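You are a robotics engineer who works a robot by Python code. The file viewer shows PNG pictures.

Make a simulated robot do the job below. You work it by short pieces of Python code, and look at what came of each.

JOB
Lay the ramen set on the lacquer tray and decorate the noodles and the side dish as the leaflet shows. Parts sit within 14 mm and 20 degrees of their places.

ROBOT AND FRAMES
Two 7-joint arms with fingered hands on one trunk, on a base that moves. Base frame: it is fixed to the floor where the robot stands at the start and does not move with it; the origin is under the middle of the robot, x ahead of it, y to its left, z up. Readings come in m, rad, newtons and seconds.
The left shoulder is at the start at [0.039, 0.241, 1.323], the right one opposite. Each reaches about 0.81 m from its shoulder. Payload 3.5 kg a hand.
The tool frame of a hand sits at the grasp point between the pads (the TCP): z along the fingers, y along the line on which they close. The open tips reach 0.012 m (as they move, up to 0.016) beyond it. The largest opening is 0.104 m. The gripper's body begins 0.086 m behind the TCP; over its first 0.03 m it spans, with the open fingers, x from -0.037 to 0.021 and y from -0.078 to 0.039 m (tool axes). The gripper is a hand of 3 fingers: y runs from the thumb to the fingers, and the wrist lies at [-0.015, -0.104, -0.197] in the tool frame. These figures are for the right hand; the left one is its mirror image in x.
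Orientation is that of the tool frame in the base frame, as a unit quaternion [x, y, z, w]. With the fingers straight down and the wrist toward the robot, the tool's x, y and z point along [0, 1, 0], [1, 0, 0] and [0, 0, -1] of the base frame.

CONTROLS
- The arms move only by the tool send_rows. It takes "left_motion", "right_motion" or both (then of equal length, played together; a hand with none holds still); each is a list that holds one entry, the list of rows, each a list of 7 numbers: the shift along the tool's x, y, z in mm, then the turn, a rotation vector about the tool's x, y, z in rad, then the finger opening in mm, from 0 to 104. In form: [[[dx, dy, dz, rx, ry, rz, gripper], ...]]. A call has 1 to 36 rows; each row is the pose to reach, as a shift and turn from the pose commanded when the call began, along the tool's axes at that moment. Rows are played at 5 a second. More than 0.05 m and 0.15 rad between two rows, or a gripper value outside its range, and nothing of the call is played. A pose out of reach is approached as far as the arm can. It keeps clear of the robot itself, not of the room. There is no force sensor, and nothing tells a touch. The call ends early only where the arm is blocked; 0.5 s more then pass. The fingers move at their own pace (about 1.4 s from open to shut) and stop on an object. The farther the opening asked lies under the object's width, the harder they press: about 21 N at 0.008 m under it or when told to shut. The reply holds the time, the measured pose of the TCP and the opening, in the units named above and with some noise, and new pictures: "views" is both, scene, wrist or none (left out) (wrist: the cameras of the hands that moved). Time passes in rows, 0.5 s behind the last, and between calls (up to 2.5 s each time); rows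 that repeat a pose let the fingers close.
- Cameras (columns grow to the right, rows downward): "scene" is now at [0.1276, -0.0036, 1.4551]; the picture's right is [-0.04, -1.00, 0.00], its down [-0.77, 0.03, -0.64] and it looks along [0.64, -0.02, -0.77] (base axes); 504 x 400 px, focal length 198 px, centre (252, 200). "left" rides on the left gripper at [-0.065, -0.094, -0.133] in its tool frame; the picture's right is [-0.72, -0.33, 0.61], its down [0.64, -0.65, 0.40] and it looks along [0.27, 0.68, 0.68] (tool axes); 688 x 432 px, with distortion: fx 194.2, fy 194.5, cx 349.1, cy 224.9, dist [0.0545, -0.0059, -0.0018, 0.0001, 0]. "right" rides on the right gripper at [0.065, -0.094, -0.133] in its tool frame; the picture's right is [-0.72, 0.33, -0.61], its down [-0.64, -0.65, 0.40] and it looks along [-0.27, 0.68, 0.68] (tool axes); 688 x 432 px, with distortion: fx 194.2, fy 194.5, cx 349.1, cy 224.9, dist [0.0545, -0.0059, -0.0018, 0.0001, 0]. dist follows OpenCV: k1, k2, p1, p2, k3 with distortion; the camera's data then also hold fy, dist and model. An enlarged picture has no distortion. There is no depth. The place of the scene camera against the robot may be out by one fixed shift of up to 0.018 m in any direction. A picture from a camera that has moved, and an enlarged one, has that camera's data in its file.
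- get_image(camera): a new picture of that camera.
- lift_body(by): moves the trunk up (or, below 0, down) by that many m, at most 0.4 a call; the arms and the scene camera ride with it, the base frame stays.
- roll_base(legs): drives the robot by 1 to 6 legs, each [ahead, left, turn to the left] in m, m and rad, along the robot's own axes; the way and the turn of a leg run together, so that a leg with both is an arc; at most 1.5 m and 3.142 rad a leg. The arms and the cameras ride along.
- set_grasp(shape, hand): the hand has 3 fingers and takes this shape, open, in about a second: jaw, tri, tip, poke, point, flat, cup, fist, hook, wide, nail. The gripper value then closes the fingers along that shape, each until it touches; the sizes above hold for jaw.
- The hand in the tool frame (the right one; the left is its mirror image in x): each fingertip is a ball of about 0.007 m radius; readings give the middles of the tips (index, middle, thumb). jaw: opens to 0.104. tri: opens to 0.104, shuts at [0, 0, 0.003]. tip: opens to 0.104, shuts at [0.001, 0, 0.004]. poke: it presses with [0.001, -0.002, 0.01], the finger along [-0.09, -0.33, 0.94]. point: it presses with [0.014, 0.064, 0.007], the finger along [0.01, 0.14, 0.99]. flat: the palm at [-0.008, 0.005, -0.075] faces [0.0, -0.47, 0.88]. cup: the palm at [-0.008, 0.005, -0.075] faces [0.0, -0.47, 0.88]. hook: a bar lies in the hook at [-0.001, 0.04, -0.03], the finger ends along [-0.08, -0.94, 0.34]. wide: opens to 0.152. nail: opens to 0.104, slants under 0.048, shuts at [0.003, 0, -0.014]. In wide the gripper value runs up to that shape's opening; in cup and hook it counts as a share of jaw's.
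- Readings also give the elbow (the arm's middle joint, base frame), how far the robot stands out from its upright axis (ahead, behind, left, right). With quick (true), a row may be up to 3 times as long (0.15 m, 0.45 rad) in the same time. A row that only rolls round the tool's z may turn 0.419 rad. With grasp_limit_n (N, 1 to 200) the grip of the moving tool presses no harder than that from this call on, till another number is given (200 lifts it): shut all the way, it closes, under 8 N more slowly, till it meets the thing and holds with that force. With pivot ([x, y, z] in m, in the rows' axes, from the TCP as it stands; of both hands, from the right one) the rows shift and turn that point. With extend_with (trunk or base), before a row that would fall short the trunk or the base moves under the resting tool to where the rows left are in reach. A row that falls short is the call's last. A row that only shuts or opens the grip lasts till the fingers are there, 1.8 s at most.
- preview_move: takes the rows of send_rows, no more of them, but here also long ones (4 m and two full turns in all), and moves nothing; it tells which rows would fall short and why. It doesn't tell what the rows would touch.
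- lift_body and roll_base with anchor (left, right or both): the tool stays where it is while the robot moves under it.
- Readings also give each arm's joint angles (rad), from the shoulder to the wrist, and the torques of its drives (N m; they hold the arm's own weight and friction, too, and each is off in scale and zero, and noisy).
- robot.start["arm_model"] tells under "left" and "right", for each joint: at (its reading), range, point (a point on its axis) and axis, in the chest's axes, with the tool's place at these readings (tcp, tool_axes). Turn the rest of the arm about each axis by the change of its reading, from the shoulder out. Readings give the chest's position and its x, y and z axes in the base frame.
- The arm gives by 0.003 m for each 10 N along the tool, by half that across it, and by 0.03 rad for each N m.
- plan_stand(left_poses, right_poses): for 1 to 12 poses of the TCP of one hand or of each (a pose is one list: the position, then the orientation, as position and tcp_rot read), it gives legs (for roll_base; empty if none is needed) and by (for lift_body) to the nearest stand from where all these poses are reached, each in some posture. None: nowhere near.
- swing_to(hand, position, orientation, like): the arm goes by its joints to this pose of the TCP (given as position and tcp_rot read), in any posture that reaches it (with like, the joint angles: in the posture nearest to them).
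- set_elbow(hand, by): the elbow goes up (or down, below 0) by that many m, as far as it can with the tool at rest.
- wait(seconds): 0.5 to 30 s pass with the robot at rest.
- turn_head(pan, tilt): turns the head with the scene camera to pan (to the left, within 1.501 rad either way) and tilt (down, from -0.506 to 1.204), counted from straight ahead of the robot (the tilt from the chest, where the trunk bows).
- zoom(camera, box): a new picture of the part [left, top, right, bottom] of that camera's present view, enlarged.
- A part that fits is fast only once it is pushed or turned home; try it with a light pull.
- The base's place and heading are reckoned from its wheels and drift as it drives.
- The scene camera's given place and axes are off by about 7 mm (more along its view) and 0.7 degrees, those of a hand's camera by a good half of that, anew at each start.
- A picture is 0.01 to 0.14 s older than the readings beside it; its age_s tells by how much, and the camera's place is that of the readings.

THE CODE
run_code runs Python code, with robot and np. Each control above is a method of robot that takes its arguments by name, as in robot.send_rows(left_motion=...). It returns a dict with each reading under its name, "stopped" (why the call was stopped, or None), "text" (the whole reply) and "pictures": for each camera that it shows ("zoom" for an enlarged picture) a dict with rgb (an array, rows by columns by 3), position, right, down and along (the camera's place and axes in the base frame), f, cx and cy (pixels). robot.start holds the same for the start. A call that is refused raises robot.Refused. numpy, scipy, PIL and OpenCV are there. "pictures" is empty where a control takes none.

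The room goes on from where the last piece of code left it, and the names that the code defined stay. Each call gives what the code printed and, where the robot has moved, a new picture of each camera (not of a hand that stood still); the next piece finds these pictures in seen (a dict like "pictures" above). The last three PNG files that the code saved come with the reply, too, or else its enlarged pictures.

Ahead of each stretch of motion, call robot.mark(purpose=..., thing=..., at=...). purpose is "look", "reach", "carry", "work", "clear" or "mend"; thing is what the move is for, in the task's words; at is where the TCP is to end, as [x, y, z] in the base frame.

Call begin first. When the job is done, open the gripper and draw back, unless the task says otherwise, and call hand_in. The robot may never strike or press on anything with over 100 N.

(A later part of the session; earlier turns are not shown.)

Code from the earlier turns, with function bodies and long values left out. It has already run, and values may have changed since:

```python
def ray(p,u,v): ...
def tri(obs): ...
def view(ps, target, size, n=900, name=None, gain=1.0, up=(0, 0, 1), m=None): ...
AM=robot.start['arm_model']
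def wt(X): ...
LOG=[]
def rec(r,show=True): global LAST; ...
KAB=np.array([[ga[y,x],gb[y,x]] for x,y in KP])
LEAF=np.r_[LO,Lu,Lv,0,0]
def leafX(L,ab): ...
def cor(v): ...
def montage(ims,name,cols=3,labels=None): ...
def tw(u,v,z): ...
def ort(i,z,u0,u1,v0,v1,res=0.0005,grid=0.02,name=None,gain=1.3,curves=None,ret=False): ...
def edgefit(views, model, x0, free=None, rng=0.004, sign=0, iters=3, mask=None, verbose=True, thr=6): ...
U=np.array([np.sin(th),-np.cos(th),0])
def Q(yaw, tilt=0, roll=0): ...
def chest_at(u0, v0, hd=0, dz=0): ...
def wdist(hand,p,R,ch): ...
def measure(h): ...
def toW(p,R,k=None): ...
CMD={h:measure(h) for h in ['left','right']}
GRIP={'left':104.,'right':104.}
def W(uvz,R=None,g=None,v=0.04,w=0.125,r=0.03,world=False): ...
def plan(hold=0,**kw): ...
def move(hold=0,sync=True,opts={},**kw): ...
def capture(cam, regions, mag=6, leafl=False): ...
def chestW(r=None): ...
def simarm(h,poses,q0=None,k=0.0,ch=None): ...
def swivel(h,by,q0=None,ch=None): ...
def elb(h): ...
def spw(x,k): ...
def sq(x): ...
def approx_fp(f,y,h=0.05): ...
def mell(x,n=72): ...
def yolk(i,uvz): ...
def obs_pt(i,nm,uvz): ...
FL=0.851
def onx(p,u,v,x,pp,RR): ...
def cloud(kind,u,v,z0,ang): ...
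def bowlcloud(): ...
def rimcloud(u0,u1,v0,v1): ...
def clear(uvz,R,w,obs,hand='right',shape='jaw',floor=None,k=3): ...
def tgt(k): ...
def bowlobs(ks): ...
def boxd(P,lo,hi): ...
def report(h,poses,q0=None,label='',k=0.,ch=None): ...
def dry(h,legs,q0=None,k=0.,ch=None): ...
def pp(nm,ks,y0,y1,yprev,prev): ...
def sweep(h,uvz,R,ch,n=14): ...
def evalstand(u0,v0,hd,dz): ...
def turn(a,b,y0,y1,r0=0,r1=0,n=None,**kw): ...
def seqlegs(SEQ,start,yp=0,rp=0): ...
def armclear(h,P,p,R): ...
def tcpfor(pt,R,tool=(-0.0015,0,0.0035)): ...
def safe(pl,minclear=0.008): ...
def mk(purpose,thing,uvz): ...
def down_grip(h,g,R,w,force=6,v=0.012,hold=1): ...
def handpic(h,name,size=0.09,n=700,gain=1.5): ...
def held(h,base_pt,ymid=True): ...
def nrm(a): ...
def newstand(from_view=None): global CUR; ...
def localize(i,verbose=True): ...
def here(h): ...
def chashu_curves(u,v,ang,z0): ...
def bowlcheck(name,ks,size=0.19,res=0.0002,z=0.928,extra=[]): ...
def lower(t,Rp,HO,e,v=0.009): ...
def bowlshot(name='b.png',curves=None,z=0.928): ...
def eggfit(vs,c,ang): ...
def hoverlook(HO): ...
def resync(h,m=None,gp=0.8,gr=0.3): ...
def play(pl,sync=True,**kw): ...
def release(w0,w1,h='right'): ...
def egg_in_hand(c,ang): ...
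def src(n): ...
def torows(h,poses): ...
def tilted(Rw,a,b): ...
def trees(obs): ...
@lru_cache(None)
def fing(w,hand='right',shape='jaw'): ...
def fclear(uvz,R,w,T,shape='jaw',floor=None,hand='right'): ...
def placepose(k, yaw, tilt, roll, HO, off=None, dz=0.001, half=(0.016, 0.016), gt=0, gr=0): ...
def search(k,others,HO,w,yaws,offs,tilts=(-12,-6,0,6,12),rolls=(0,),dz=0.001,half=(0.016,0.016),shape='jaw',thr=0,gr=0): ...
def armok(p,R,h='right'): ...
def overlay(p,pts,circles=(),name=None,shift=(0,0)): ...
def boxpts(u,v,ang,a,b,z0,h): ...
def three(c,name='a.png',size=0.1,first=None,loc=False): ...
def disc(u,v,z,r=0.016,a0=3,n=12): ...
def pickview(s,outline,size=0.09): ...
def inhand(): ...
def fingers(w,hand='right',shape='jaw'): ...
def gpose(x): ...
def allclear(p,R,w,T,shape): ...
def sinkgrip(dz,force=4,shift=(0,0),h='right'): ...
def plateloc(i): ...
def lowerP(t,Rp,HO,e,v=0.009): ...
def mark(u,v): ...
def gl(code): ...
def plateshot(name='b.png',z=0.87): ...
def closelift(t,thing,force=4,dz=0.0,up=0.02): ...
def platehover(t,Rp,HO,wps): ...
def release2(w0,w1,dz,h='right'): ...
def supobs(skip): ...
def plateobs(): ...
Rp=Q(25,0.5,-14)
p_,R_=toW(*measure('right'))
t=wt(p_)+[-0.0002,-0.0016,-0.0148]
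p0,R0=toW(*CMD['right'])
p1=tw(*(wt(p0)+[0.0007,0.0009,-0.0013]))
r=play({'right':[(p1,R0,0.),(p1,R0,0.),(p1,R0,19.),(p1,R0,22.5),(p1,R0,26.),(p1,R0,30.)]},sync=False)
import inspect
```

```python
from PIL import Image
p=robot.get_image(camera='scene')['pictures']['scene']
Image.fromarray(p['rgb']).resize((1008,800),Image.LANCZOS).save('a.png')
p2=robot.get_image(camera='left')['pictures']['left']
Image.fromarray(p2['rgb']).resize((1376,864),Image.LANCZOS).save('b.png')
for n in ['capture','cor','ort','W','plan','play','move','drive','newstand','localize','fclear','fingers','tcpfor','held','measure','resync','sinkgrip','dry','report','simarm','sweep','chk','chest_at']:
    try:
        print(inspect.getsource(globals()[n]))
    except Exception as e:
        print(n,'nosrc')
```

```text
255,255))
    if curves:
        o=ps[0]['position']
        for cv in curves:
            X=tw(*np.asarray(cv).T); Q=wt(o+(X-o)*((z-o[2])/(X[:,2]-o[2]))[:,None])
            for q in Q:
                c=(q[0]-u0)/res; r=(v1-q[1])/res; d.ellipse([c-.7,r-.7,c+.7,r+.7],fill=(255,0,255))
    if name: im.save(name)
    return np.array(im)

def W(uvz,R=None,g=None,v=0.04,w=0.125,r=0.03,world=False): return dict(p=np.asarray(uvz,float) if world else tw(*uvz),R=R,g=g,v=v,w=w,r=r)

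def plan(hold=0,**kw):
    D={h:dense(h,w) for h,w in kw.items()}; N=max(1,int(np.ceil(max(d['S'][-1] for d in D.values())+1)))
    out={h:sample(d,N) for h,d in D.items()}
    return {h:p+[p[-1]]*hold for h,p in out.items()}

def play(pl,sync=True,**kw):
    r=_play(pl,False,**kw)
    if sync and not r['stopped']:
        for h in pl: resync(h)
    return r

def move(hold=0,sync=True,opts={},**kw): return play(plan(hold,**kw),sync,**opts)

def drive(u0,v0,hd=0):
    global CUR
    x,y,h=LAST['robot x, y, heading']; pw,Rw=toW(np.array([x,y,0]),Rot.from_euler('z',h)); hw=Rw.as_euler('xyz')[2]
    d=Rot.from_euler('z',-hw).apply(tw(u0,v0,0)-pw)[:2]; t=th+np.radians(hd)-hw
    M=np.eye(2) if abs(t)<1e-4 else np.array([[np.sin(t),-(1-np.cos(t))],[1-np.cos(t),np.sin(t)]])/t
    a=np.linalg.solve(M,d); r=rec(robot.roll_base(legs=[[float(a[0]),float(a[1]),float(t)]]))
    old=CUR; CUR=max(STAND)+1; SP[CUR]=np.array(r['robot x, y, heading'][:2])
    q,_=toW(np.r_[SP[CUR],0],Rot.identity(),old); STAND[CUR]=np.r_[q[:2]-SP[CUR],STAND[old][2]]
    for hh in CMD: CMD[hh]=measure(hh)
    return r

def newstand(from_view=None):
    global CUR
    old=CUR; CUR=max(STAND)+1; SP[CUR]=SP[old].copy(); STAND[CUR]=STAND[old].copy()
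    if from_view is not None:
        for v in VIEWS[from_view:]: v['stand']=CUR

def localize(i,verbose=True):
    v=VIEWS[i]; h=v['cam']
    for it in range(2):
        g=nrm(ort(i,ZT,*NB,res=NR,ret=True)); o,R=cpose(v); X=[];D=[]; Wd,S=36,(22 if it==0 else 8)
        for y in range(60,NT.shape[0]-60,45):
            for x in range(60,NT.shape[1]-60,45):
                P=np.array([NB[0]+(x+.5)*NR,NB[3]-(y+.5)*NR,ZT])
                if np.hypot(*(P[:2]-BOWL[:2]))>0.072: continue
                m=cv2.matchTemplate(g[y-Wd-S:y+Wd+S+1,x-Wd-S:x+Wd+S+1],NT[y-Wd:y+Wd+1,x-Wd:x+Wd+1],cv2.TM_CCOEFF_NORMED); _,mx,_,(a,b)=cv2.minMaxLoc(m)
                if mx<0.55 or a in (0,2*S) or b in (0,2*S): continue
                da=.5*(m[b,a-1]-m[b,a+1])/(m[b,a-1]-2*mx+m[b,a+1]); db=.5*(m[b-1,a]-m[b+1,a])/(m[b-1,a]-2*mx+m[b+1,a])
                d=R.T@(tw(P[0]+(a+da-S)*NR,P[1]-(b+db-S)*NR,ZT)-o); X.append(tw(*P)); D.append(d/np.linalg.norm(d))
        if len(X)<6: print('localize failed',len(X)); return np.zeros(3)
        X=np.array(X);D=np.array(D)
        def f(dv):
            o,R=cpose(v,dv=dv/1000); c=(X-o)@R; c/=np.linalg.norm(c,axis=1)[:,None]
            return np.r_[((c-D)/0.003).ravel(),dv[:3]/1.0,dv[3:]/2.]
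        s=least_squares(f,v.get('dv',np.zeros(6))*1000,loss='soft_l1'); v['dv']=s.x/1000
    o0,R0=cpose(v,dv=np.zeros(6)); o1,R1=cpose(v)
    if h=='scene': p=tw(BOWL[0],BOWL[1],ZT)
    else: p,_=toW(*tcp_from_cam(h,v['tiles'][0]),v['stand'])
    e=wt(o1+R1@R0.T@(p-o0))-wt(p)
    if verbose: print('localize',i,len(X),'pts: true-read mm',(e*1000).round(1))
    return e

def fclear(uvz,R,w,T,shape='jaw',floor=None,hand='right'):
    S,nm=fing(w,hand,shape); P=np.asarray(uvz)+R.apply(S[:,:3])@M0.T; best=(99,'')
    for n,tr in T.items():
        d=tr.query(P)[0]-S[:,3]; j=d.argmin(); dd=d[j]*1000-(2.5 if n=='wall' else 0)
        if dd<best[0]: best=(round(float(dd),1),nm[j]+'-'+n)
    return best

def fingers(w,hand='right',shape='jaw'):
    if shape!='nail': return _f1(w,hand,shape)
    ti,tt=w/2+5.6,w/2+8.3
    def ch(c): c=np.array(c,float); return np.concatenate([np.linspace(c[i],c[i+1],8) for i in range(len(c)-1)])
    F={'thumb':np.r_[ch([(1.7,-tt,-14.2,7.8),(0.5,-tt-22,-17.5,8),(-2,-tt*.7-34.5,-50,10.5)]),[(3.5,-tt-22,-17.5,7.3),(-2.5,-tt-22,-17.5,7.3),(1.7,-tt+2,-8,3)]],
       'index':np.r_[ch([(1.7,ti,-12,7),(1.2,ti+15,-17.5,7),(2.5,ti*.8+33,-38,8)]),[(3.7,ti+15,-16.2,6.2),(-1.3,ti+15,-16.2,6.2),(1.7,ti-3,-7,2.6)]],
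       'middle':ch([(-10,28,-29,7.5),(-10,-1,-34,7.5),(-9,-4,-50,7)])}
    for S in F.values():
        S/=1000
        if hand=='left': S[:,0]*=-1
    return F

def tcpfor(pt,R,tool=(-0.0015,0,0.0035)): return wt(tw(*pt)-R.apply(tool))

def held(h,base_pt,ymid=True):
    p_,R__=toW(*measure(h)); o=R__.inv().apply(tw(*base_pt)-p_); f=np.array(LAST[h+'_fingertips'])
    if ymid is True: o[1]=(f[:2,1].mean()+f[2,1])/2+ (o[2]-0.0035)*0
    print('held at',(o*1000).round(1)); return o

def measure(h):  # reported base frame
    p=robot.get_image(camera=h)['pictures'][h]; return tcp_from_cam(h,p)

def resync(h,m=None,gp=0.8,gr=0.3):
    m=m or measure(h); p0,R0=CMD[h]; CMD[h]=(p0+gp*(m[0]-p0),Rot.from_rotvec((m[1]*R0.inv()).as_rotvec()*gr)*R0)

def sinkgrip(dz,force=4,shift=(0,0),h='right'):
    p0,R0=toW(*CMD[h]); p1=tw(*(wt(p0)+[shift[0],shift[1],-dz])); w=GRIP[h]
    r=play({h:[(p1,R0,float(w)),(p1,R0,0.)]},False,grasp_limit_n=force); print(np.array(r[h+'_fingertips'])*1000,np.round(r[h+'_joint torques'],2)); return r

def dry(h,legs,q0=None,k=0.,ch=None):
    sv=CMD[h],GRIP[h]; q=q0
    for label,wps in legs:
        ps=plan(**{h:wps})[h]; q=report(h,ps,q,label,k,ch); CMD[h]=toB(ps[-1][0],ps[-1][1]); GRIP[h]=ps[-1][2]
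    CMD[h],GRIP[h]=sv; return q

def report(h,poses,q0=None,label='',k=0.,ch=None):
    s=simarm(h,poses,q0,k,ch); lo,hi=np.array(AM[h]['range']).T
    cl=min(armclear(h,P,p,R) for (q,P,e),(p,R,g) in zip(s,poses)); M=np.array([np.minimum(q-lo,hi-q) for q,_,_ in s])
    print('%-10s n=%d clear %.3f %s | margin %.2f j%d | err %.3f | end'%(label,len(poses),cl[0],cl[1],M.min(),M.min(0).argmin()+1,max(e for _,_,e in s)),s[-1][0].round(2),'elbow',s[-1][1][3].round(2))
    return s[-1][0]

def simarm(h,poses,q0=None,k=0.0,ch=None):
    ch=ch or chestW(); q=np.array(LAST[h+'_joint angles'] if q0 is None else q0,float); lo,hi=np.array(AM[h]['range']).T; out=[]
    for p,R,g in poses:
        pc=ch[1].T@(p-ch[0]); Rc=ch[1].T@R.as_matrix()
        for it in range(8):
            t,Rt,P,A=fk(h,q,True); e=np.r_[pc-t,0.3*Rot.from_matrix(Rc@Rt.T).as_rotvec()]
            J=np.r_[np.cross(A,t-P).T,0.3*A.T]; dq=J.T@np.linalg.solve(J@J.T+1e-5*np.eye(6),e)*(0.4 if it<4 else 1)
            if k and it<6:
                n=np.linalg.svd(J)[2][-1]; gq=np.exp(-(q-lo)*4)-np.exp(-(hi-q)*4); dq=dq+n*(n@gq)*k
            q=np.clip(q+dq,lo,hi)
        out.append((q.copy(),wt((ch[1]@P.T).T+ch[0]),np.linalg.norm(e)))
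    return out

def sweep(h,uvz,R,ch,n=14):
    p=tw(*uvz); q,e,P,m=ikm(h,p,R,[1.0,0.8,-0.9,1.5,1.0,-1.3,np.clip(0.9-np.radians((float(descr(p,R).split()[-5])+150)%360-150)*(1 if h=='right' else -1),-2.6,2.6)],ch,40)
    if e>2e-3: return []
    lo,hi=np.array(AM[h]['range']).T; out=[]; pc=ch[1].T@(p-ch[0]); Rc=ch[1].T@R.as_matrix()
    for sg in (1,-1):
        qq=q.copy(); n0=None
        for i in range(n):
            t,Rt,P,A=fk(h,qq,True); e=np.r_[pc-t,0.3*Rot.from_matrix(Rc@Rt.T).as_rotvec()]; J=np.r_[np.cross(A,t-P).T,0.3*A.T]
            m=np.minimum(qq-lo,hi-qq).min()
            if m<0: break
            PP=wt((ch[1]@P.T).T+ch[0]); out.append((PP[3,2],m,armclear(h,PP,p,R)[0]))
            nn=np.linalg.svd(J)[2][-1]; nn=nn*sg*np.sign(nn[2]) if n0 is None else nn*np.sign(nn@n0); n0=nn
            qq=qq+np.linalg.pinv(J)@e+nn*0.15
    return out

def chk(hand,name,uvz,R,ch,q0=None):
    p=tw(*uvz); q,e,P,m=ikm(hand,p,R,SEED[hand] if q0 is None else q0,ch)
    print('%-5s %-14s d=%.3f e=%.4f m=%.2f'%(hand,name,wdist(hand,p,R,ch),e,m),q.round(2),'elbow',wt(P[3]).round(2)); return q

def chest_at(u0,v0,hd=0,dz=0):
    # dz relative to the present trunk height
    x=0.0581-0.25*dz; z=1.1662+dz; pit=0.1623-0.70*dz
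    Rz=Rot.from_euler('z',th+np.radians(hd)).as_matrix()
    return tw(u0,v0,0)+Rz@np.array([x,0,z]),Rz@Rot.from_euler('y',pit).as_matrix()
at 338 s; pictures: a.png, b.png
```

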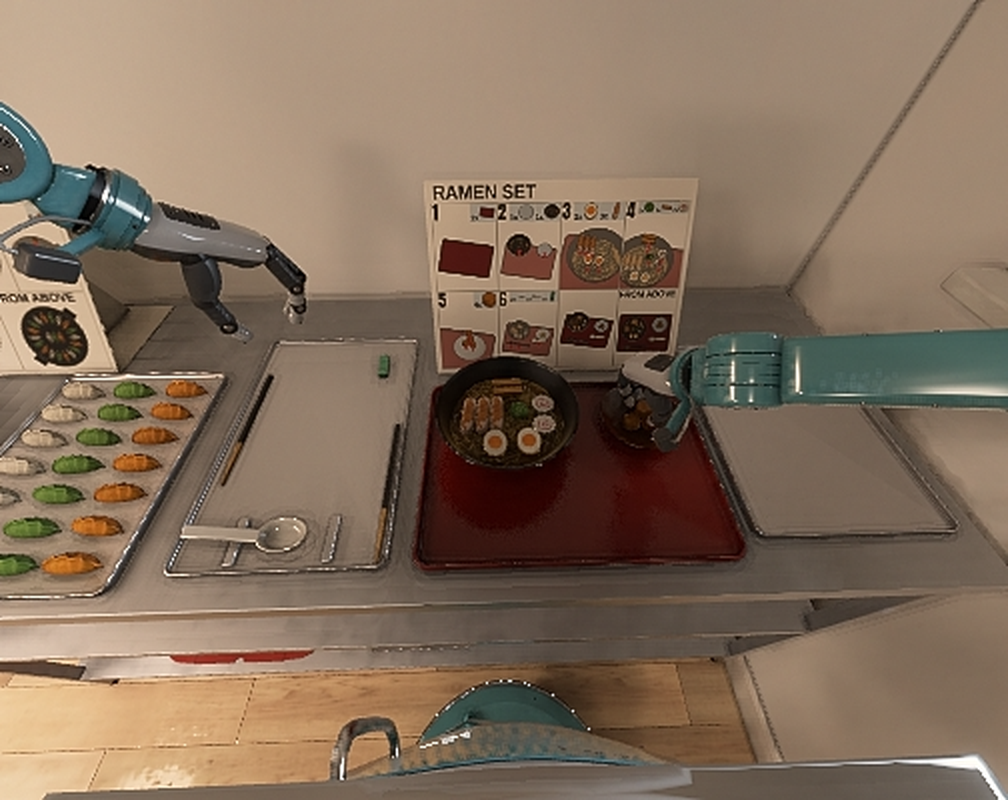

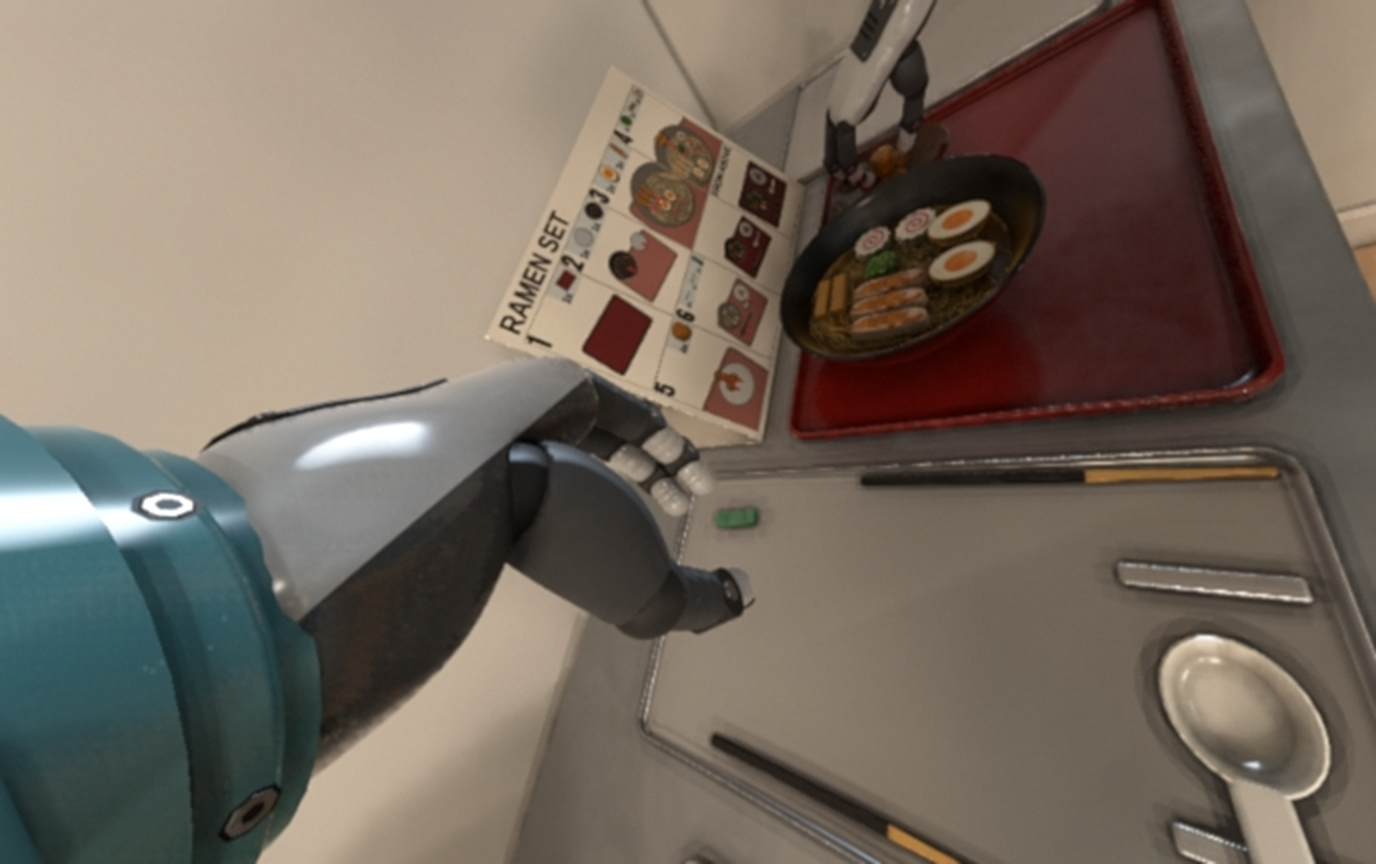

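```python
LREG=[(-0.53,-0.23,-0.17,0.24,0.855)]
iS=capture('scene',LREG); iL=capture('left',LREG,mag=4)
a=ort(iS,0.855,-0.54,-0.22,-0.18,0.25,res=0.0005,grid=0.02,name='a.png'); b=ort(iL,0.855,-0.54,-0.22,-0.18,0.25,res=0.0005,grid=0.02,name='b.png')
```

```text
view 332 scene 8 tiles
view 333 left 9 tiles
at 338 s; pictures: a.png, b.png
```

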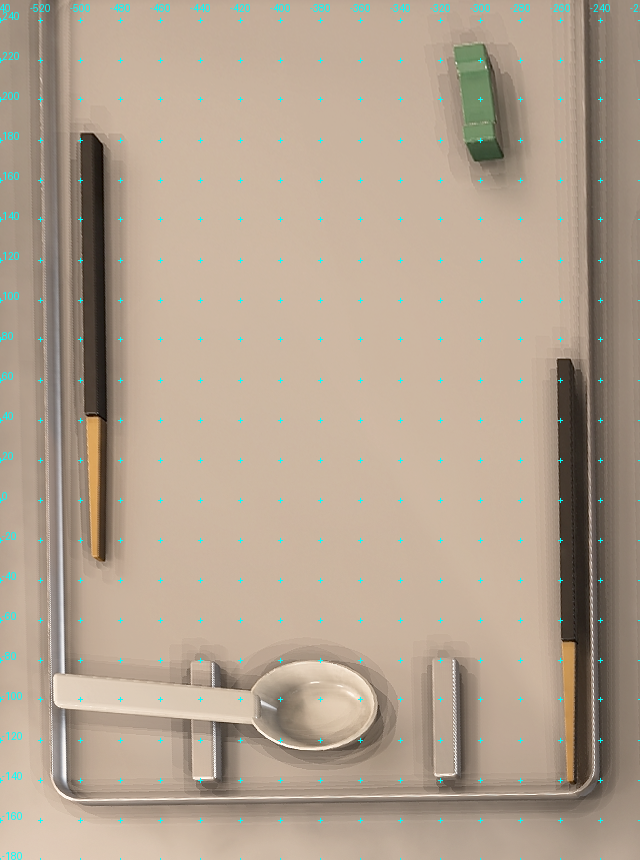

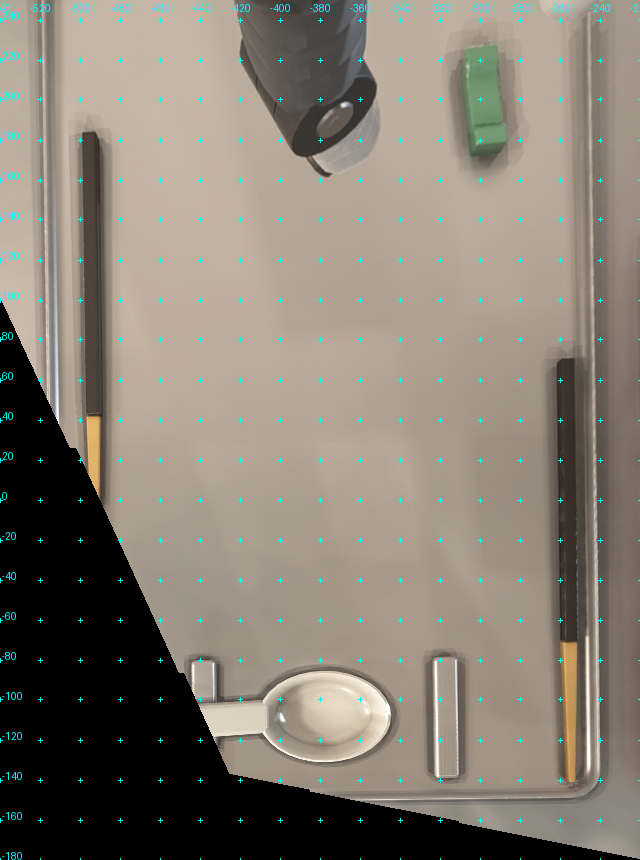

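```python
PVs={}
ims=[]
for nm_,c,sz in [('rest',(-0.30,0.195,0.857),0.09),('spoon',(-0.41,-0.103,0.865),0.19),('chR',(-0.2565,0.05,0.855),0.07)]:
    for k in (iS,iL):
        p=view(cor(k),tw(*c),sz,600,None,1.4); PVs[nm_,k]=p; ims.append(p['rgb'])
montage([ims[0],ims[2],ims[4],ims[1],ims[3],ims[5]],'a.png',3)
print(wt(cor(iS)[0]['position']),wt(cor(iL)[0]['position']))
print(LAST['text'])
```

```text
[-0.1006 -0.3023  1.3623] [-0.3896 -0.0472  1.2039]
time_s: 338.0
left_position: [0.6141, 0.2401, 1.0714]
left_tcp_rot: [0.897, 0.443, -0.003, -0.001]
left_width: 0.0406
left_shape: jaw
left_fingertips: [[-0.0059, 0.0269, 0.0037], [0.0111, 0.0275, 0.0038], [0.0007, -0.0273, 0.003]]
left_joint angles: [1.148, 0.895, -0.6, 1.738, 1.457, -1.506, -0.236]
left_joint torques: [11.5, 4.15, 5.76, 1.38, 0.22, 0.53, -0.01]
left_elbow: [0.3063, 0.3771, 1.1315]
right_position: [0.7217, -0.2267, 0.8973]
right_tcp_rot: [0.436, 0.892, -0.049, 0.107]
right_width: 0.0277
right_shape: jaw
right_fingertips: [[0.0066, 0.0224, 0.0039], [-0.0115, 0.0221, 0.0035], [0.0003, -0.0223, 0.0032]]
right_joint angles: [1.686, 0.873, -1.991, 1.995, 0.642, -0.932, 1.023]
right_joint torques: [10.39, 0.14, 5.93, 0.47, -0.39, 0.23, 0.03]
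right_elbow: [0.5427, -0.5116, 1.2019]
right joints allow a turn about the tool's z of: [2.269, -0.524]
trunk travel left (down, up): [-0.31, 0.444]
robot x, y, heading: [0.1712, -0.133, 0.225]
stands out: [0.573, 0.24, 0.543, 0.526]
chest position: [0.2129, -0.1223, 1.2163]
chest axes: [[0.9673, 0.2238, -0.1197], [-0.2254, 0.9743, 0.0], [0.1166, 0.027, 0.9928]]
head pan, tilt: [-0.038, 0.88]
at 338 s; pictures: a.png
```

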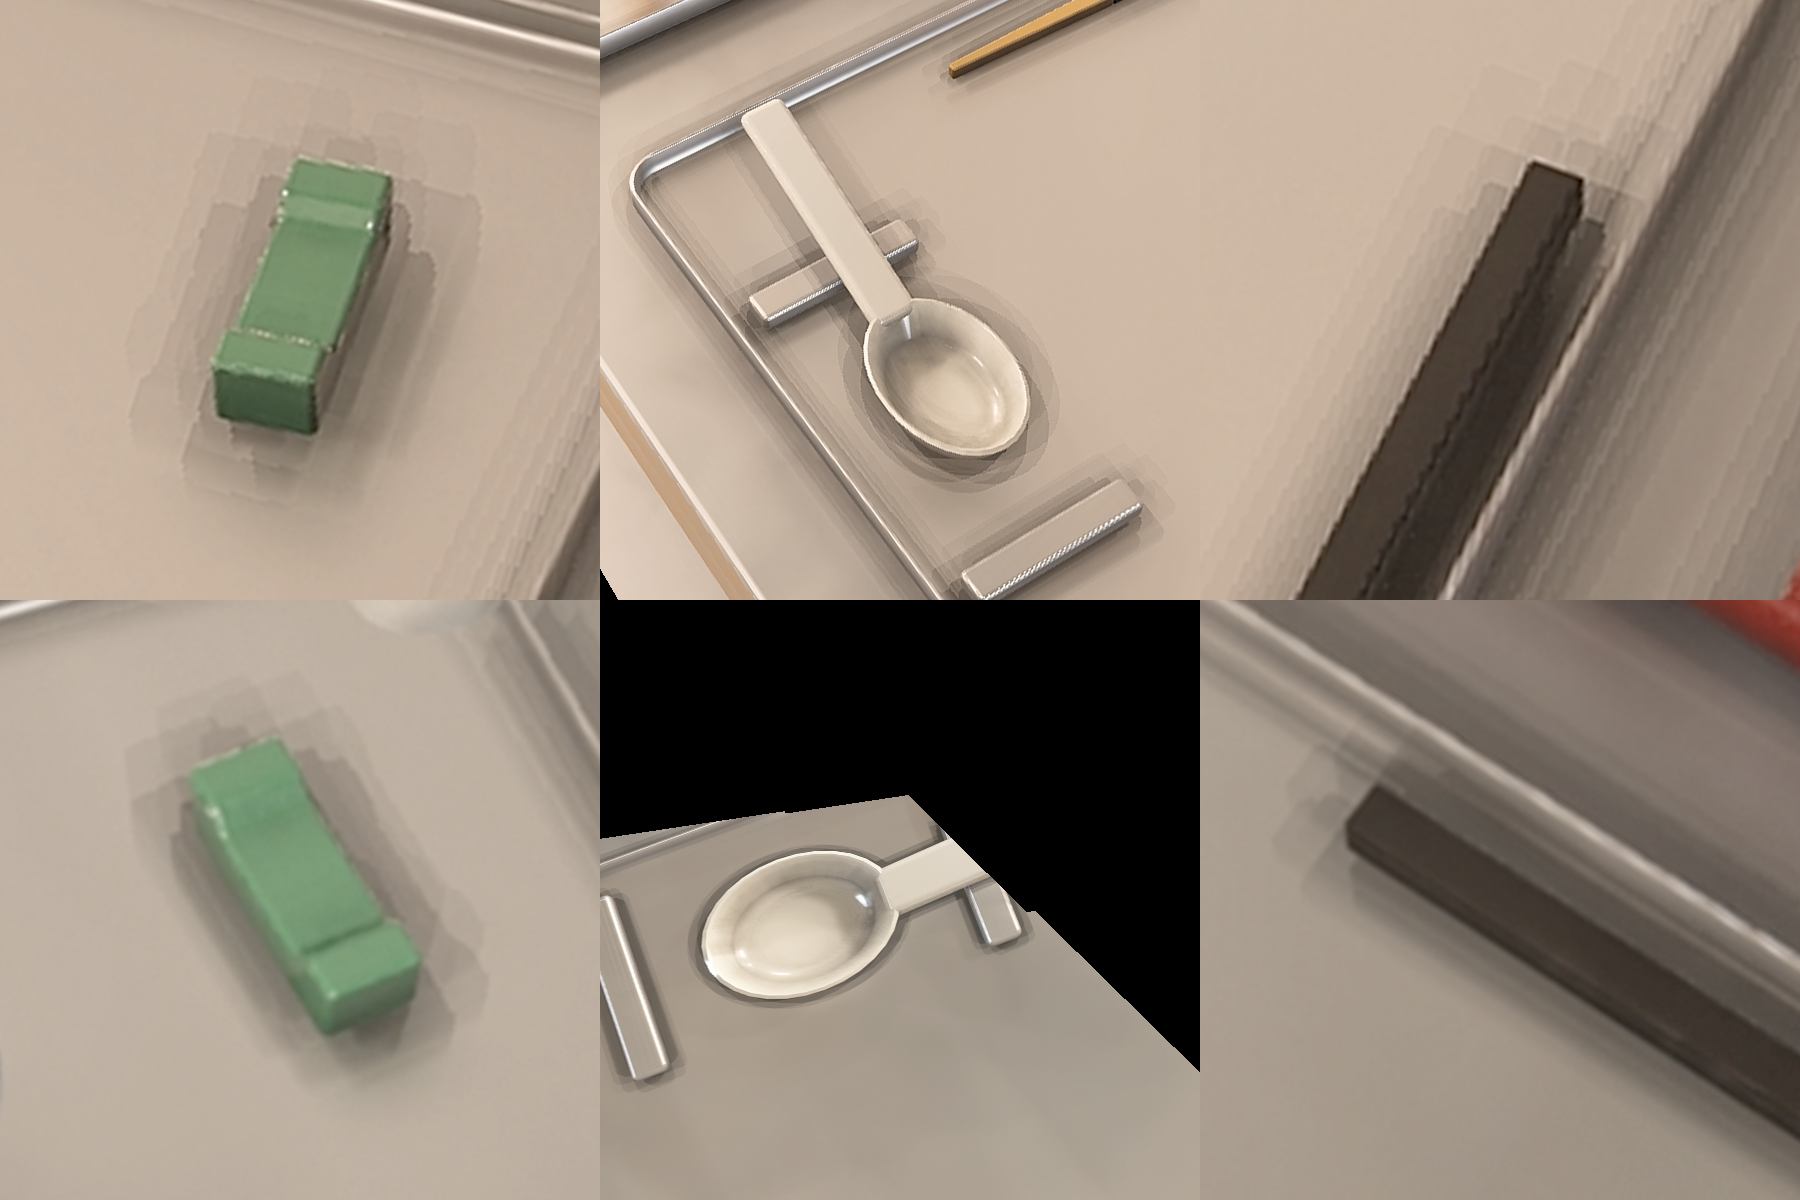

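```python
A_,B_=PVs['rest',iS],PVs['rest',iL]
for nm_,a,b in [('FLt',(297,157),(191,170)),('FRt',(392,174),(281,137)),('NLt',(213,362),(328,397)),('NRt',(316,378),(420,360)),('NLb',(217,418),(328,436)),('NRb',(317,434),(413,402)),('sadL',(278,218),(216,222)),('sadR',(375,232),(306,192))]:
    X,e=tri([(A_,*a),(B_,*b)]); print(nm_,wt(X).round(4),e)
def onz(p,x,y,z):
    o,d=ray(p,x,y); return wt(o+d*(z-o[2])/d[2])
print([onz(A_,*a,FL).round(4) for a in [(217,418),(317,434)]],[onz(B_,*a,FL).round(4) for a in [(328,436),(413,402)]])
# spoon bowl rim
sp=edgefit([iS,iL],mell,[-0.376,-0.106,0.864,0.031,0.022,-0.05],rng=0.003,mask=lambda i,P:P[:,0]>-0.398)
A_,B_=PVs['spoon',iS],PVs['spoon',iL]
for nm_,a,b in [('neckN',(281,322),(279,270)),('neckF',(312,308),(288,306))]:
    X,e=tri([(A_,*a),(B_,*b)]); print(nm_,wt(X).round(4),e)
ims=[ort(k,0.858,-0.275,-0.205,-0.06,0.08,res=0.00015,grid=0.01,ret=False) for k in (iS,iL)]+[ort(k,0.858,-0.53,-0.46,0.02,0.16,res=0.00015,grid=0.01,ret=False) for k in (iS,iL)]
Image.fromarray(np.hstack(ims)).save('a.png')
```

```text
FLt [-0.3092  0.2177  0.8646] [0.0006, 0.0006]
FRt [-0.2942  0.2189  0.865 ] [0.0005, 0.0005]
NLt [-0.3042  0.1721  0.8636] [0.0005, 0.0005]
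NRt [-0.2891  0.1742  0.8634] [0.0001, 0.0001]
NLb [-0.3039  0.1729  0.8519] [0.0008, 0.0008]
NRb [-0.2893  0.1755  0.8509] [0.0002, 0.0002]
sadL [-0.3084  0.209   0.8606] [0.0014, 0.0014]
sadR [-0.2934  0.2102  0.861 ] [0.0008, 0.0008]
[array([-0.3043,  0.1727,  0.851 ]), array([-0.2893,  0.1751,  0.851 ])] [array([-0.3033,  0.1743,  0.851 ]), array([-0.2893,  0.1756,  0.851 ])]
[-0.3781 -0.1066  0.8651  0.0321  0.0221  0.0133] [51, 51] med res mm 0.14
neckN [-0.4063 -0.1136  0.8658] [0.001, 0.001]
neckF [-0.4054 -0.102   0.8655] [0.0005, 0.0005]
at 338 s; pictures: a.png
```

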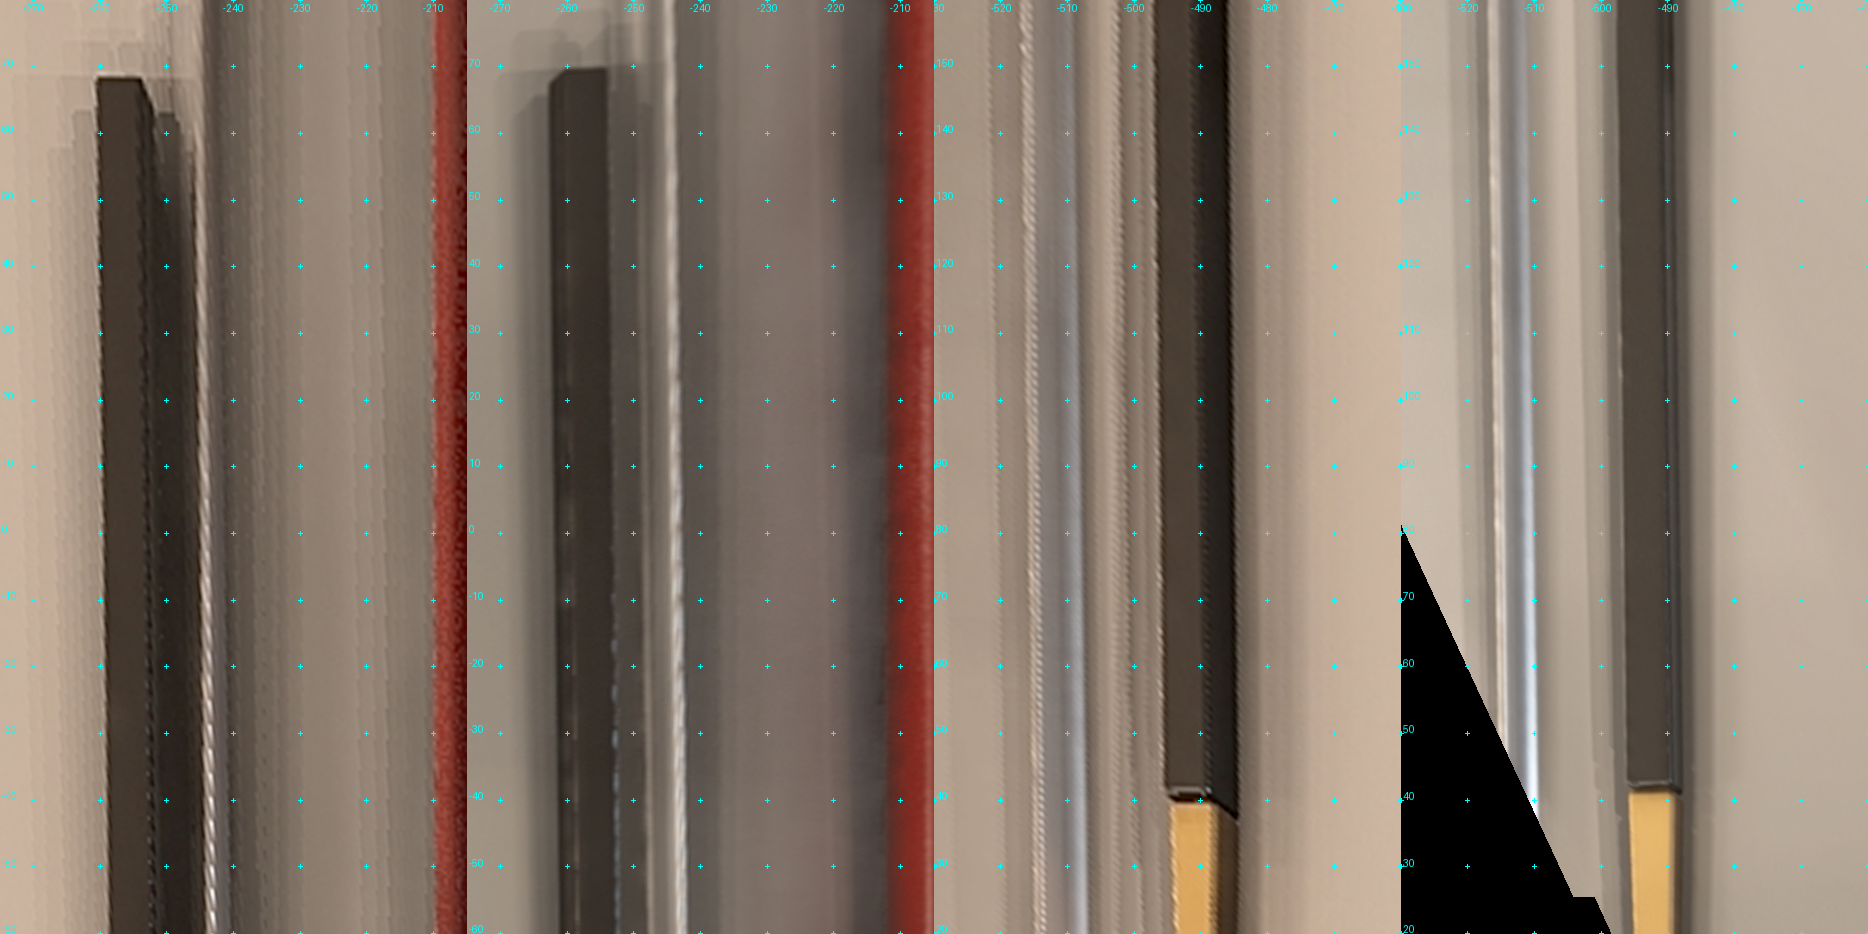

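```python
ch=chestW()
A_=PVs['spoon',iS]
for z in (0.875,0.88,0.885,0.89): print(z,onz(A_,142,121,z).round(4),onz(A_,182,98,z).round(4))
RS=np.array([-0.2992,0.1958]); 
print('rest')
for roll in (0,7,12):
    R1=Q(-83.7,1.2,roll); R2=Q(-90,1.2,roll)
    q=dry('left',[('hover',[W((RS[0],RS[1],0.89),R1,26)]),('pick',[W((RS[0],RS[1],0.847),R1)]),('place',[W((RS[0],RS[1],0.89)),W((-0.24,-0.09,0.90),R2),W((-0.13,-0.108,0.88)),W((-0.13,-0.108,0.849))])])
q=dry('left',[('hover',[W((RS[0],RS[1],0.89),R1,26)]),('place',[W((-0.24,-0.09,0.90),R2),W((-0.13,-0.108,0.849))]),('Lst',[W((-0.15,-0.108,0.91)),W((-0.49,0.1,0.92),Q(0)),W((-0.493,0.115,0.85),Q(90.5))]),('Lpl',[W((-0.47,0.1,0.92)),W((-0.2,-0.12,0.92),Q(10)),W((-0.027,-0.114,0.86),Q(0,4))])])
print('right')
q=dry('right',[('up',[W((0.12,0.062,0.95)),W((0.06,0.02,1.0),Q(70))]),('Rst',[W((-0.25,0.0,0.99),Q(90,-10)),W((-0.26,0.0,0.85))]),('drag',[W((-0.29,0.0,0.847),Q(90,1))]),('Rpl',[W((-0.29,0.0,0.90)),W((-0.27,-0.12,0.92),Q(20)),W((-0.027,-0.11,0.90),Q(0,4)),W((-0.027,-0.102,0.855))])])
print(np.array(AM['left']['range']).round(2).T)
```

```text
0.875 [-0.4946 -0.1111  0.875 ] [-0.4962 -0.0946  0.875 ]
0.88 [-0.4905 -0.113   0.88  ] [-0.4922 -0.0967  0.88  ]
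0.885 [-0.4865 -0.115   0.885 ] [-0.4881 -0.0989  0.885 ]
0.89 [-0.4824 -0.117   0.89  ] [-0.4841 -0.101   0.89  ]
rest
hover      n=7 clear 0.074 table8 | margin 0.31 j4 | err 0.082 | end [ 1.35  0.23 -0.79  0.35  1.47 -1.43 -1.54] elbow [-0.45 -0.14  1.09]
pick       n=3 clear 0.031 table8 | margin 0.00 j4 | err 0.175 | end [ 1.81 -0.33 -0.78  0.03  1.53 -1.34 -2.41] elbow [-0.38 -0.11  1.11]
place      n=13 clear 0.017 bowl8 | margin 0.00 j1 | err 0.720 | end [-1.15  2.57  1.28  0.03  2.86 -2.01 -3.  ] elbow [-0.48 -0.13  1.29]
hover      n=7 clear 0.075 table8 | margin 0.34 j4 | err 0.003 | end [ 1.33  0.25 -0.77  0.38  1.46 -1.33 -1.6 ] elbow [-0.37 -0.1   1.15]
pick       n=3 clear 0.032 table8 | margin 0.06 j4 | err 0.153 | end [ 1.14  0.37 -0.78  0.73  1.48 -1.29 -1.47] elbow [-0.49 -0.19  1.04]
place      n=13 clear 0.027 bowl8 | margin 0.31 j4 | err 0.042 | end [ 0.63  0.58 -0.99  2.11  0.95 -1.19 -0.47] elbow [-0.48 -0.25  0.99]
hover      n=7 clear 0.074 table8 | margin 0.54 j6 | err 0.000 | end [ 1.24  0.34 -0.76  0.64  1.44 -1.26 -1.52] elbow [-0.42 -0.12  1.1 ]
pick       n=3 clear 0.031 table8 | margin 0.35 j4 | err 0.000 | end [ 1.25  0.25 -0.75  0.39  1.46 -1.2  -1.7 ] elbow [-0.39 -0.11  1.11]
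place      n=13 clear 0.033 table8 | margin 0.25 j4 | err 0.000 | end [ 0.58  0.58 -0.97  2.16  0.84 -1.18 -0.49] elbow [-0.48 -0.26  0.98]
hover      n=7 clear 0.074 table8 | margin 0.54 j6 | err 0.000 | end [ 1.24  0.34 -0.76  0.64  1.44 -1.26 -1.52] elbow [-0.42 -0.12  1.1 ]
place      n=12 clear 0.033 table8 | margin 0.26 j4 | err 0.000 | end [ 0.57  0.58 -0.96  2.16  0.84 -1.18 -0.49] elbow [-0.48 -0.26  0.98]
Lst        n=28 clear 0.035 table8 | margin 0.17 j6 | err 0.000 | end [ 0.88  0.35 -0.43  1.12 -0.11 -1.83  1.63] elbow [-0.43 -0.18  1.02]
Lpl        n=19 clear 0.032 table2 | margin 0.00 j6 | err 0.070 | end [ 0.22 -0.16 -1.08  1.96 -0.61 -1.72  0.85] elbow [-0.26 -0.35  0.92]
right
up         n=9 clear 0.087 bowl8 | margin 0.45 j4 | err 0.000 | end [ 1.88  0.92 -1.87  1.88  1.87 -0.78 -0.39] elbow [ 0.37 -0.19  1.24]
Rst        n=13 clear 0.027 bowl8 | margin 0.14 j2 | err 0.000 | end [ 1.5  -0.26 -1.9   0.89  1.85 -0.81 -0.52] elbow [ 0.04 -0.11  1.15]
drag       n=3 clear 0.024 bowl7 | margin 0.15 j2 | err 0.000 | end [ 1.42 -0.23 -1.82  0.89  1.87 -0.68 -0.64] elbow [ 0.05 -0.12  1.13]
Rpl        n=19 clear 0.038 table8 | margin 0.09 j2 | err 0.000 | end [ 1.74  0.16 -2.35  2.31  0.52 -1.53  2.47] elbow [ 0.17 -0.09  1.21]
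[[-1.15 -0.4  -2.57  0.03 -2.86 -2.01 -3.  ]
 [ 2.97  2.57  2.57  2.51  2.86  2.01  3.  ]]
at 338 s; pictures: none, as the robot has not moved
```

```python
print(wt(ch[0]),wt(chest_at(-0.09,-0.455,0,0.05)[0]))
def best(h,uvz,R,c):
    o=sweep(h,uvz,R,c)
    if not o: return '   --   '
    o=np.array(o); ok=o[o[:,2]>0.01]
    if not len(ok): return ' noclear'
    j=ok[:,1].argmax(); return '%.2f@%.2f'%(ok[j,1],ok[j,0])
P_=[('LstPick',(-0.493,0.115,0.85),Q(90.5)),('LstPl',(-0.027,-0.114,0.86),Q(0,4)),('spA',(-0.425,-0.108,0.868),Q(1,0,16)),('spApl',(0.117,-0.05,0.87),Q(-180,0,16)),('spB',(-0.425,-0.108,0.868),Q(-179,0,-16)),('spBpl',(0.117,-0.05,0.87),Q(0,0,-16))]
print([p[0] for p in P_])
for du in (0,0.04,0.08,0.12,0.16):
    c=(ch[0]+du*U,ch[1])
    print(du,[best('left',p,R,c)+' d%.2f'%wdist('left',tw(*p),R,c) for _,p,R in P_])
```

```text
[-0.094  -0.4105  1.2163] [-0.09   -0.4094  1.2162]
['LstPick', 'LstPl', 'spA', 'spApl', 'spB', 'spBpl']
0 ['0.55@1.17 d0.52', '0.28@1.15 d0.37', '0.02@1.13 d0.24', '   --    d0.63', '   --    d0.42', '0.15@1.06 d0.48']
0.04 ['0.58@1.17 d0.53', '0.33@1.16 d0.34', '0.06@1.17 d0.25', '   --    d0.60', '   --    d0.43', '0.29@1.05 d0.45']
0.08 ['0.61@1.16 d0.54', '0.30@1.16 d0.31', '0.13@1.21 d0.27', '   --    d0.58', '   --    d0.43', '0.42@1.04 d0.42']
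0.12 ['0.67@1.15 d0.55', '0.20@1.10 d0.29', '0.21@1.24 d0.29', '   --    d0.55', '   --    d0.44', '0.54@1.07 d0.39']
0.16 ['0.70@1.15 d0.56', '0.11@1.00 d0.27', '0.31@1.25 d0.32', '   --    d0.53', '   --    d0.46', '0.51@1.05 d0.36']
at 338 s; pictures: none, as the robot has not moved
```

```python
def fam(h,uvz,R,c,n=14,seed=0):
    lo,hi=np.array(AM[h]['range']).T; rng=np.random.default_rng(seed); p=tw(*uvz); out=[]
    for i in range(n):
        q0=np.array([1.0,0.6,-0.9,1.5,0.8,-1.2,0])+rng.normal(size=7)*[.3,.3,.5,.3,.8,.3,1.6]; q0=np.clip(q0,lo+.1,hi-.1)
        s=simarm(h,[(p,R,0)]*6,q0,0.5,c); q,P,e=s[-1]
        if e<1e-3: out.append((np.minimum(q-lo,hi-q).min(),q,P[3],armclear(h,P,p,R)))
    out.sort(key=lambda a:-a[0]); res=[]
    for o in out:
        if all(np.abs(o[1]-r[1]).max()>0.7 for r in res): res.append(o)
    return res
for du in (0,0.08,0.14):
    c=(ch[0]+du*U,ch[1]); print('du',du)
    for n_,p,R in P_:
        for m,q,e,cl in fam('left',p,R,c)[:2]: print('  %-8s m %.2f'%(n_,m),q.round(2),'elbow',e.round(2),'clear %.3f'%cl[0],cl[1])
```

```text
du 0
  LstPick  m 0.46 [ 1.48  0.62 -1.8   1.12  1.01 -1.54  2.21] elbow [-0.49 -0.14  1.15] clear 0.035 table8
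  LstPick  m 0.35 [ 0.84 -0.02  0.22  1.12 -0.8  -1.66  1.27] elbow [-0.34 -0.17  1.01] clear 0.035 table8
  LstPl    m 0.26 [ 0.25 -0.14 -1.1   1.96 -0.59 -1.74  0.88] elbow [-0.27 -0.34  0.92] clear 0.043 table8
  LstPl    m 0.26 [ 1.42 -0.09 -1.97  1.96  0.58 -1.75  2.17] elbow [-0.28 -0.11  1.12] clear 0.043 table8
  spA      m 0.02 [ 0.52  1.33 -1.07  2.49  0.2  -1.4   1.21] elbow [-0.62 -0.34  1.13] clear 0.051 table8
  spA      m 0.02 [-0.19  0.78 -0.13  2.49  0.11 -1.51  0.54] elbow [-0.54 -0.43  1.  ] clear 0.051 table8
  spB      m 0.34 [ 1.64  0.82 -2.04  1.72  1.82 -1.67 -2.17] elbow [-0.54 -0.17  1.19] clear 0.047 table8
  spBpl    m 0.15 [ 1.1  -0.25 -1.57  1.42  0.31 -1.45  1.77] elbow [-0.23 -0.16  1.05] clear 0.049 table8
du 0.08
  LstPick  m 0.58 [ 1.46  0.72 -1.78  1.    1.   -1.43  2.04] elbow [-0.43 -0.15  1.15] clear 0.035 table8
  LstPick  m 0.48 [ 0.9   0.1   0.35  1.   -0.78 -1.53  1.18] elbow [-0.3  -0.16  1.02] clear 0.035 table8
  LstPl    m 0.30 [ 0.04 -0.04 -0.88  2.21  2.54  1.63 -2.5 ] elbow [-0.22 -0.4   0.91] clear 0.043 table8
  LstPl    m 0.30 [ 0.07 -0.01 -0.9   2.21 -0.58 -1.66  0.68] elbow [-0.23 -0.39  0.91] clear 0.043 table8
  spA      m 0.13 [ 0.37  1.62 -0.97  2.38  0.23 -1.02  1.27] elbow [-0.56 -0.37  1.21] clear 0.051 table8
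  spA      m 0.13 [-0.51  1.04  0.21  2.38  0.34 -1.19  0.63] elbow [-0.52 -0.46  1.08] clear 0.051 table8
  spApl    m 0.03 [ 1.36 -0.37 -1.56  0.51  1.96 -1.61 -2.39] elbow [-0.12 -0.13  1.13] clear 0.012 bowl9
  spB      m 0.29 [ 1.65  0.98 -2.05  1.66  1.73 -1.71 -2.37] elbow [-0.49 -0.2   1.19] clear 0.047 table8
  spBpl    m 0.42 [ 1.11  0.01 -1.58  1.75  0.32 -1.5   1.8 ] elbow [-0.23 -0.14  1.05] clear 0.049 table8
  spBpl    m 0.10 [ 0.3  -0.3  -0.85  1.75  2.76  1.47 -2.26] elbow [-0.15 -0.32  0.94] clear 0.049 table8
du 0.14
  LstPick  m 0.64 [ 1.36  0.75 -1.57  0.82  0.88 -1.36  1.83] elbow [-0.38 -0.16  1.14] clear 0.035 table8
  LstPick  m 0.60 [ 0.98  0.21  0.42  0.82 -0.77 -1.4   1.14] elbow [-0.27 -0.15  1.04] clear 0.035 table8
  LstPl    m 0.15 [-0.02  0.1  -0.75  2.36  2.66  1.61 -2.57] elbow [-0.21 -0.41  0.91] clear 0.043 table8
  LstPl    m 0.15 [ 0.99  0.51 -1.66  2.36  0.11 -1.84  1.68] elbow [-0.32 -0.18  1.03] clear 0.043 table8
  spA      m 0.26 [ 0.4   1.76 -1.05  2.25  0.22 -0.75  1.31] elbow [-0.5  -0.39  1.25] clear 0.051 table8
  spA      m 0.26 [-0.47  0.76  0.47  2.25  0.52 -1.18  0.14] elbow [-0.41 -0.49  1.02] clear 0.051 table8
  spApl    m 0.32 [ 1.38 -0.08 -1.6   0.94  2.   -1.54 -2.27] elbow [-0.14 -0.11  1.12] clear 0.012 bowl9
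  spB      m 0.27 [ 1.64  1.08 -2.04  1.57  1.65 -1.74 -2.55] elbow [-0.45 -0.23  1.19] clear 0.047 table8
  spB      m 0.04 [ 1.11 -0.36  1.3   1.57 -1.72 -1.67  2.08] elbow [-0.12 -0.14  1.06] clear 0.047 table8
  spBpl    m 0.55 [ 1.23  0.21 -1.69  1.95  0.38 -1.45  1.92] elbow [-0.23 -0.12  1.08] clear 0.049 table8
at 338 s; pictures: none, as the robot has not moved
```

```python
RH=(0.06,0.0,1.0); mk('clear','karaage',RH)
p0=here('right')
pl=plan(right=[W((p0[0],p0[1],0.965),v=0.025,r=0.025),W(RH,Q(72,0,0),v=0.035)])
if safe(pl):
    r=play(pl); print(r['stopped'],here('right'),r['right_joint angles'])
    plateshot()
```

```text
right      n=11 clear 0.083 bowl8 | margin 0.43 j4 | err 0.000 | end [ 1.89  0.96 -1.87  1.95  1.86 -0.78 -0.39] elbow [ 0.38 -0.19  1.24]
right uvz [  59.3    1.  1000.1] yaw 71.8 tilt 0.2 roll -0.0 | off cmd mm [-0.7  1.   0.1] deg 0.33 | width 28.3 q [ 1.9   0.95 -1.9   1.95  1.87 -0.77 -0.39]
None [0.0594 0.0008 1.0001] [1.904, 0.951, -1.897, 1.953, 1.866, -0.768, -0.393]
view 334 scene 1 tiles
view 335 left 2 tiles
at 341 s; pictures: scene, right, b.png
```

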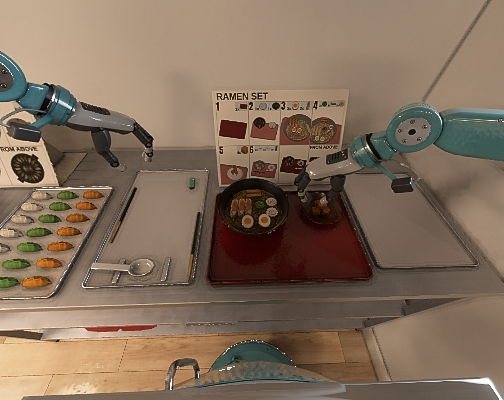

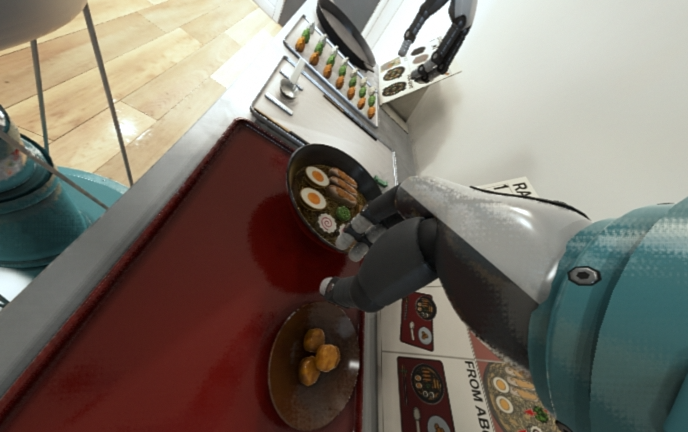

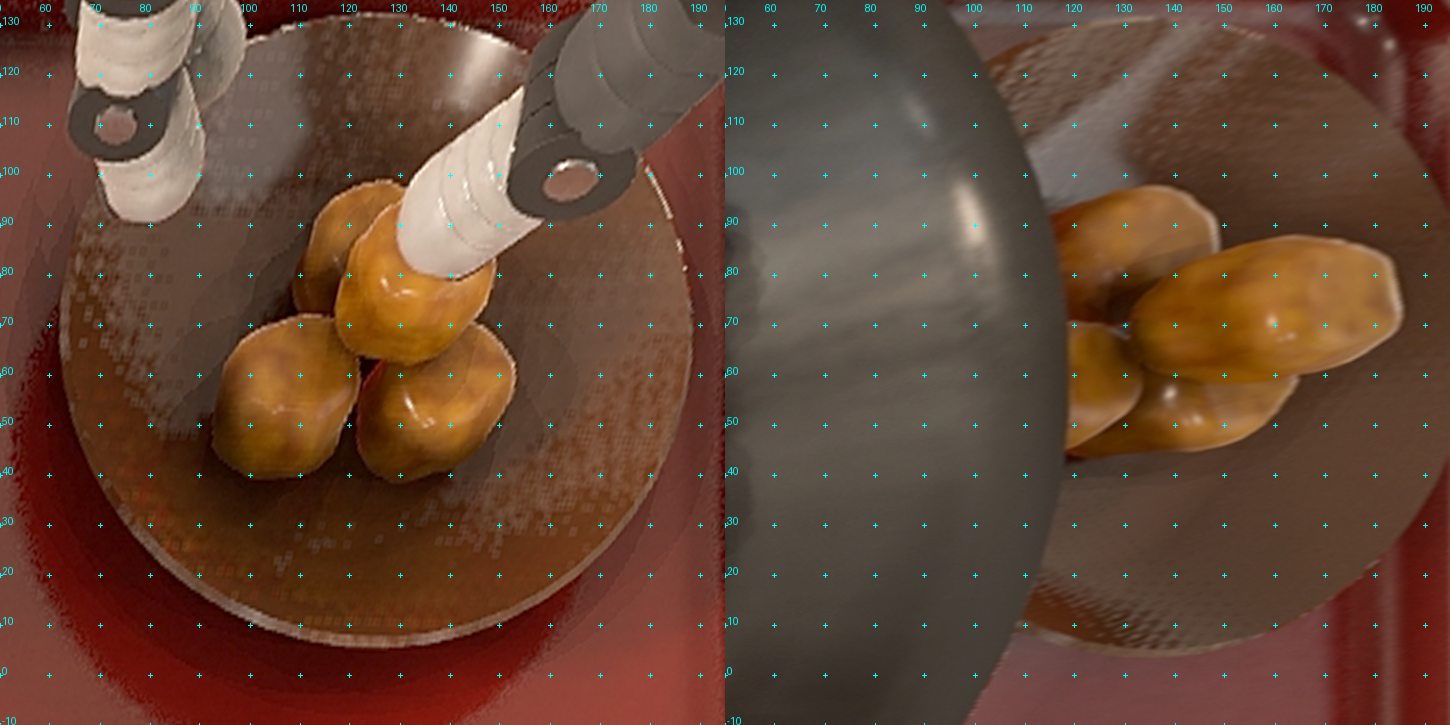

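```python
k=capture('scene',[],leafl=True)
X=leafX(LEAF,KAB); print(wt(X).min(0),wt(X).max(0))
ps=cor(k); p=view(ps,tw(0.05,0.20,0.915),0.36,1500,'a.png',1.1,m=520)
k2=capture('right',[(0.0,0.22,0.17,0.24,0.92)],mag=4)
p=view(cor(k2),tw(0.12,0.20,0.905),0.24,1400,'b.png',1.2,m=700)
```

```text
view 336 scene 4 tiles
[-0.1887  0.1983  0.8774] [0.2001 0.326  1.0999]
view 337 right 2 tiles
at 341 s; pictures: a.png, b.png
```

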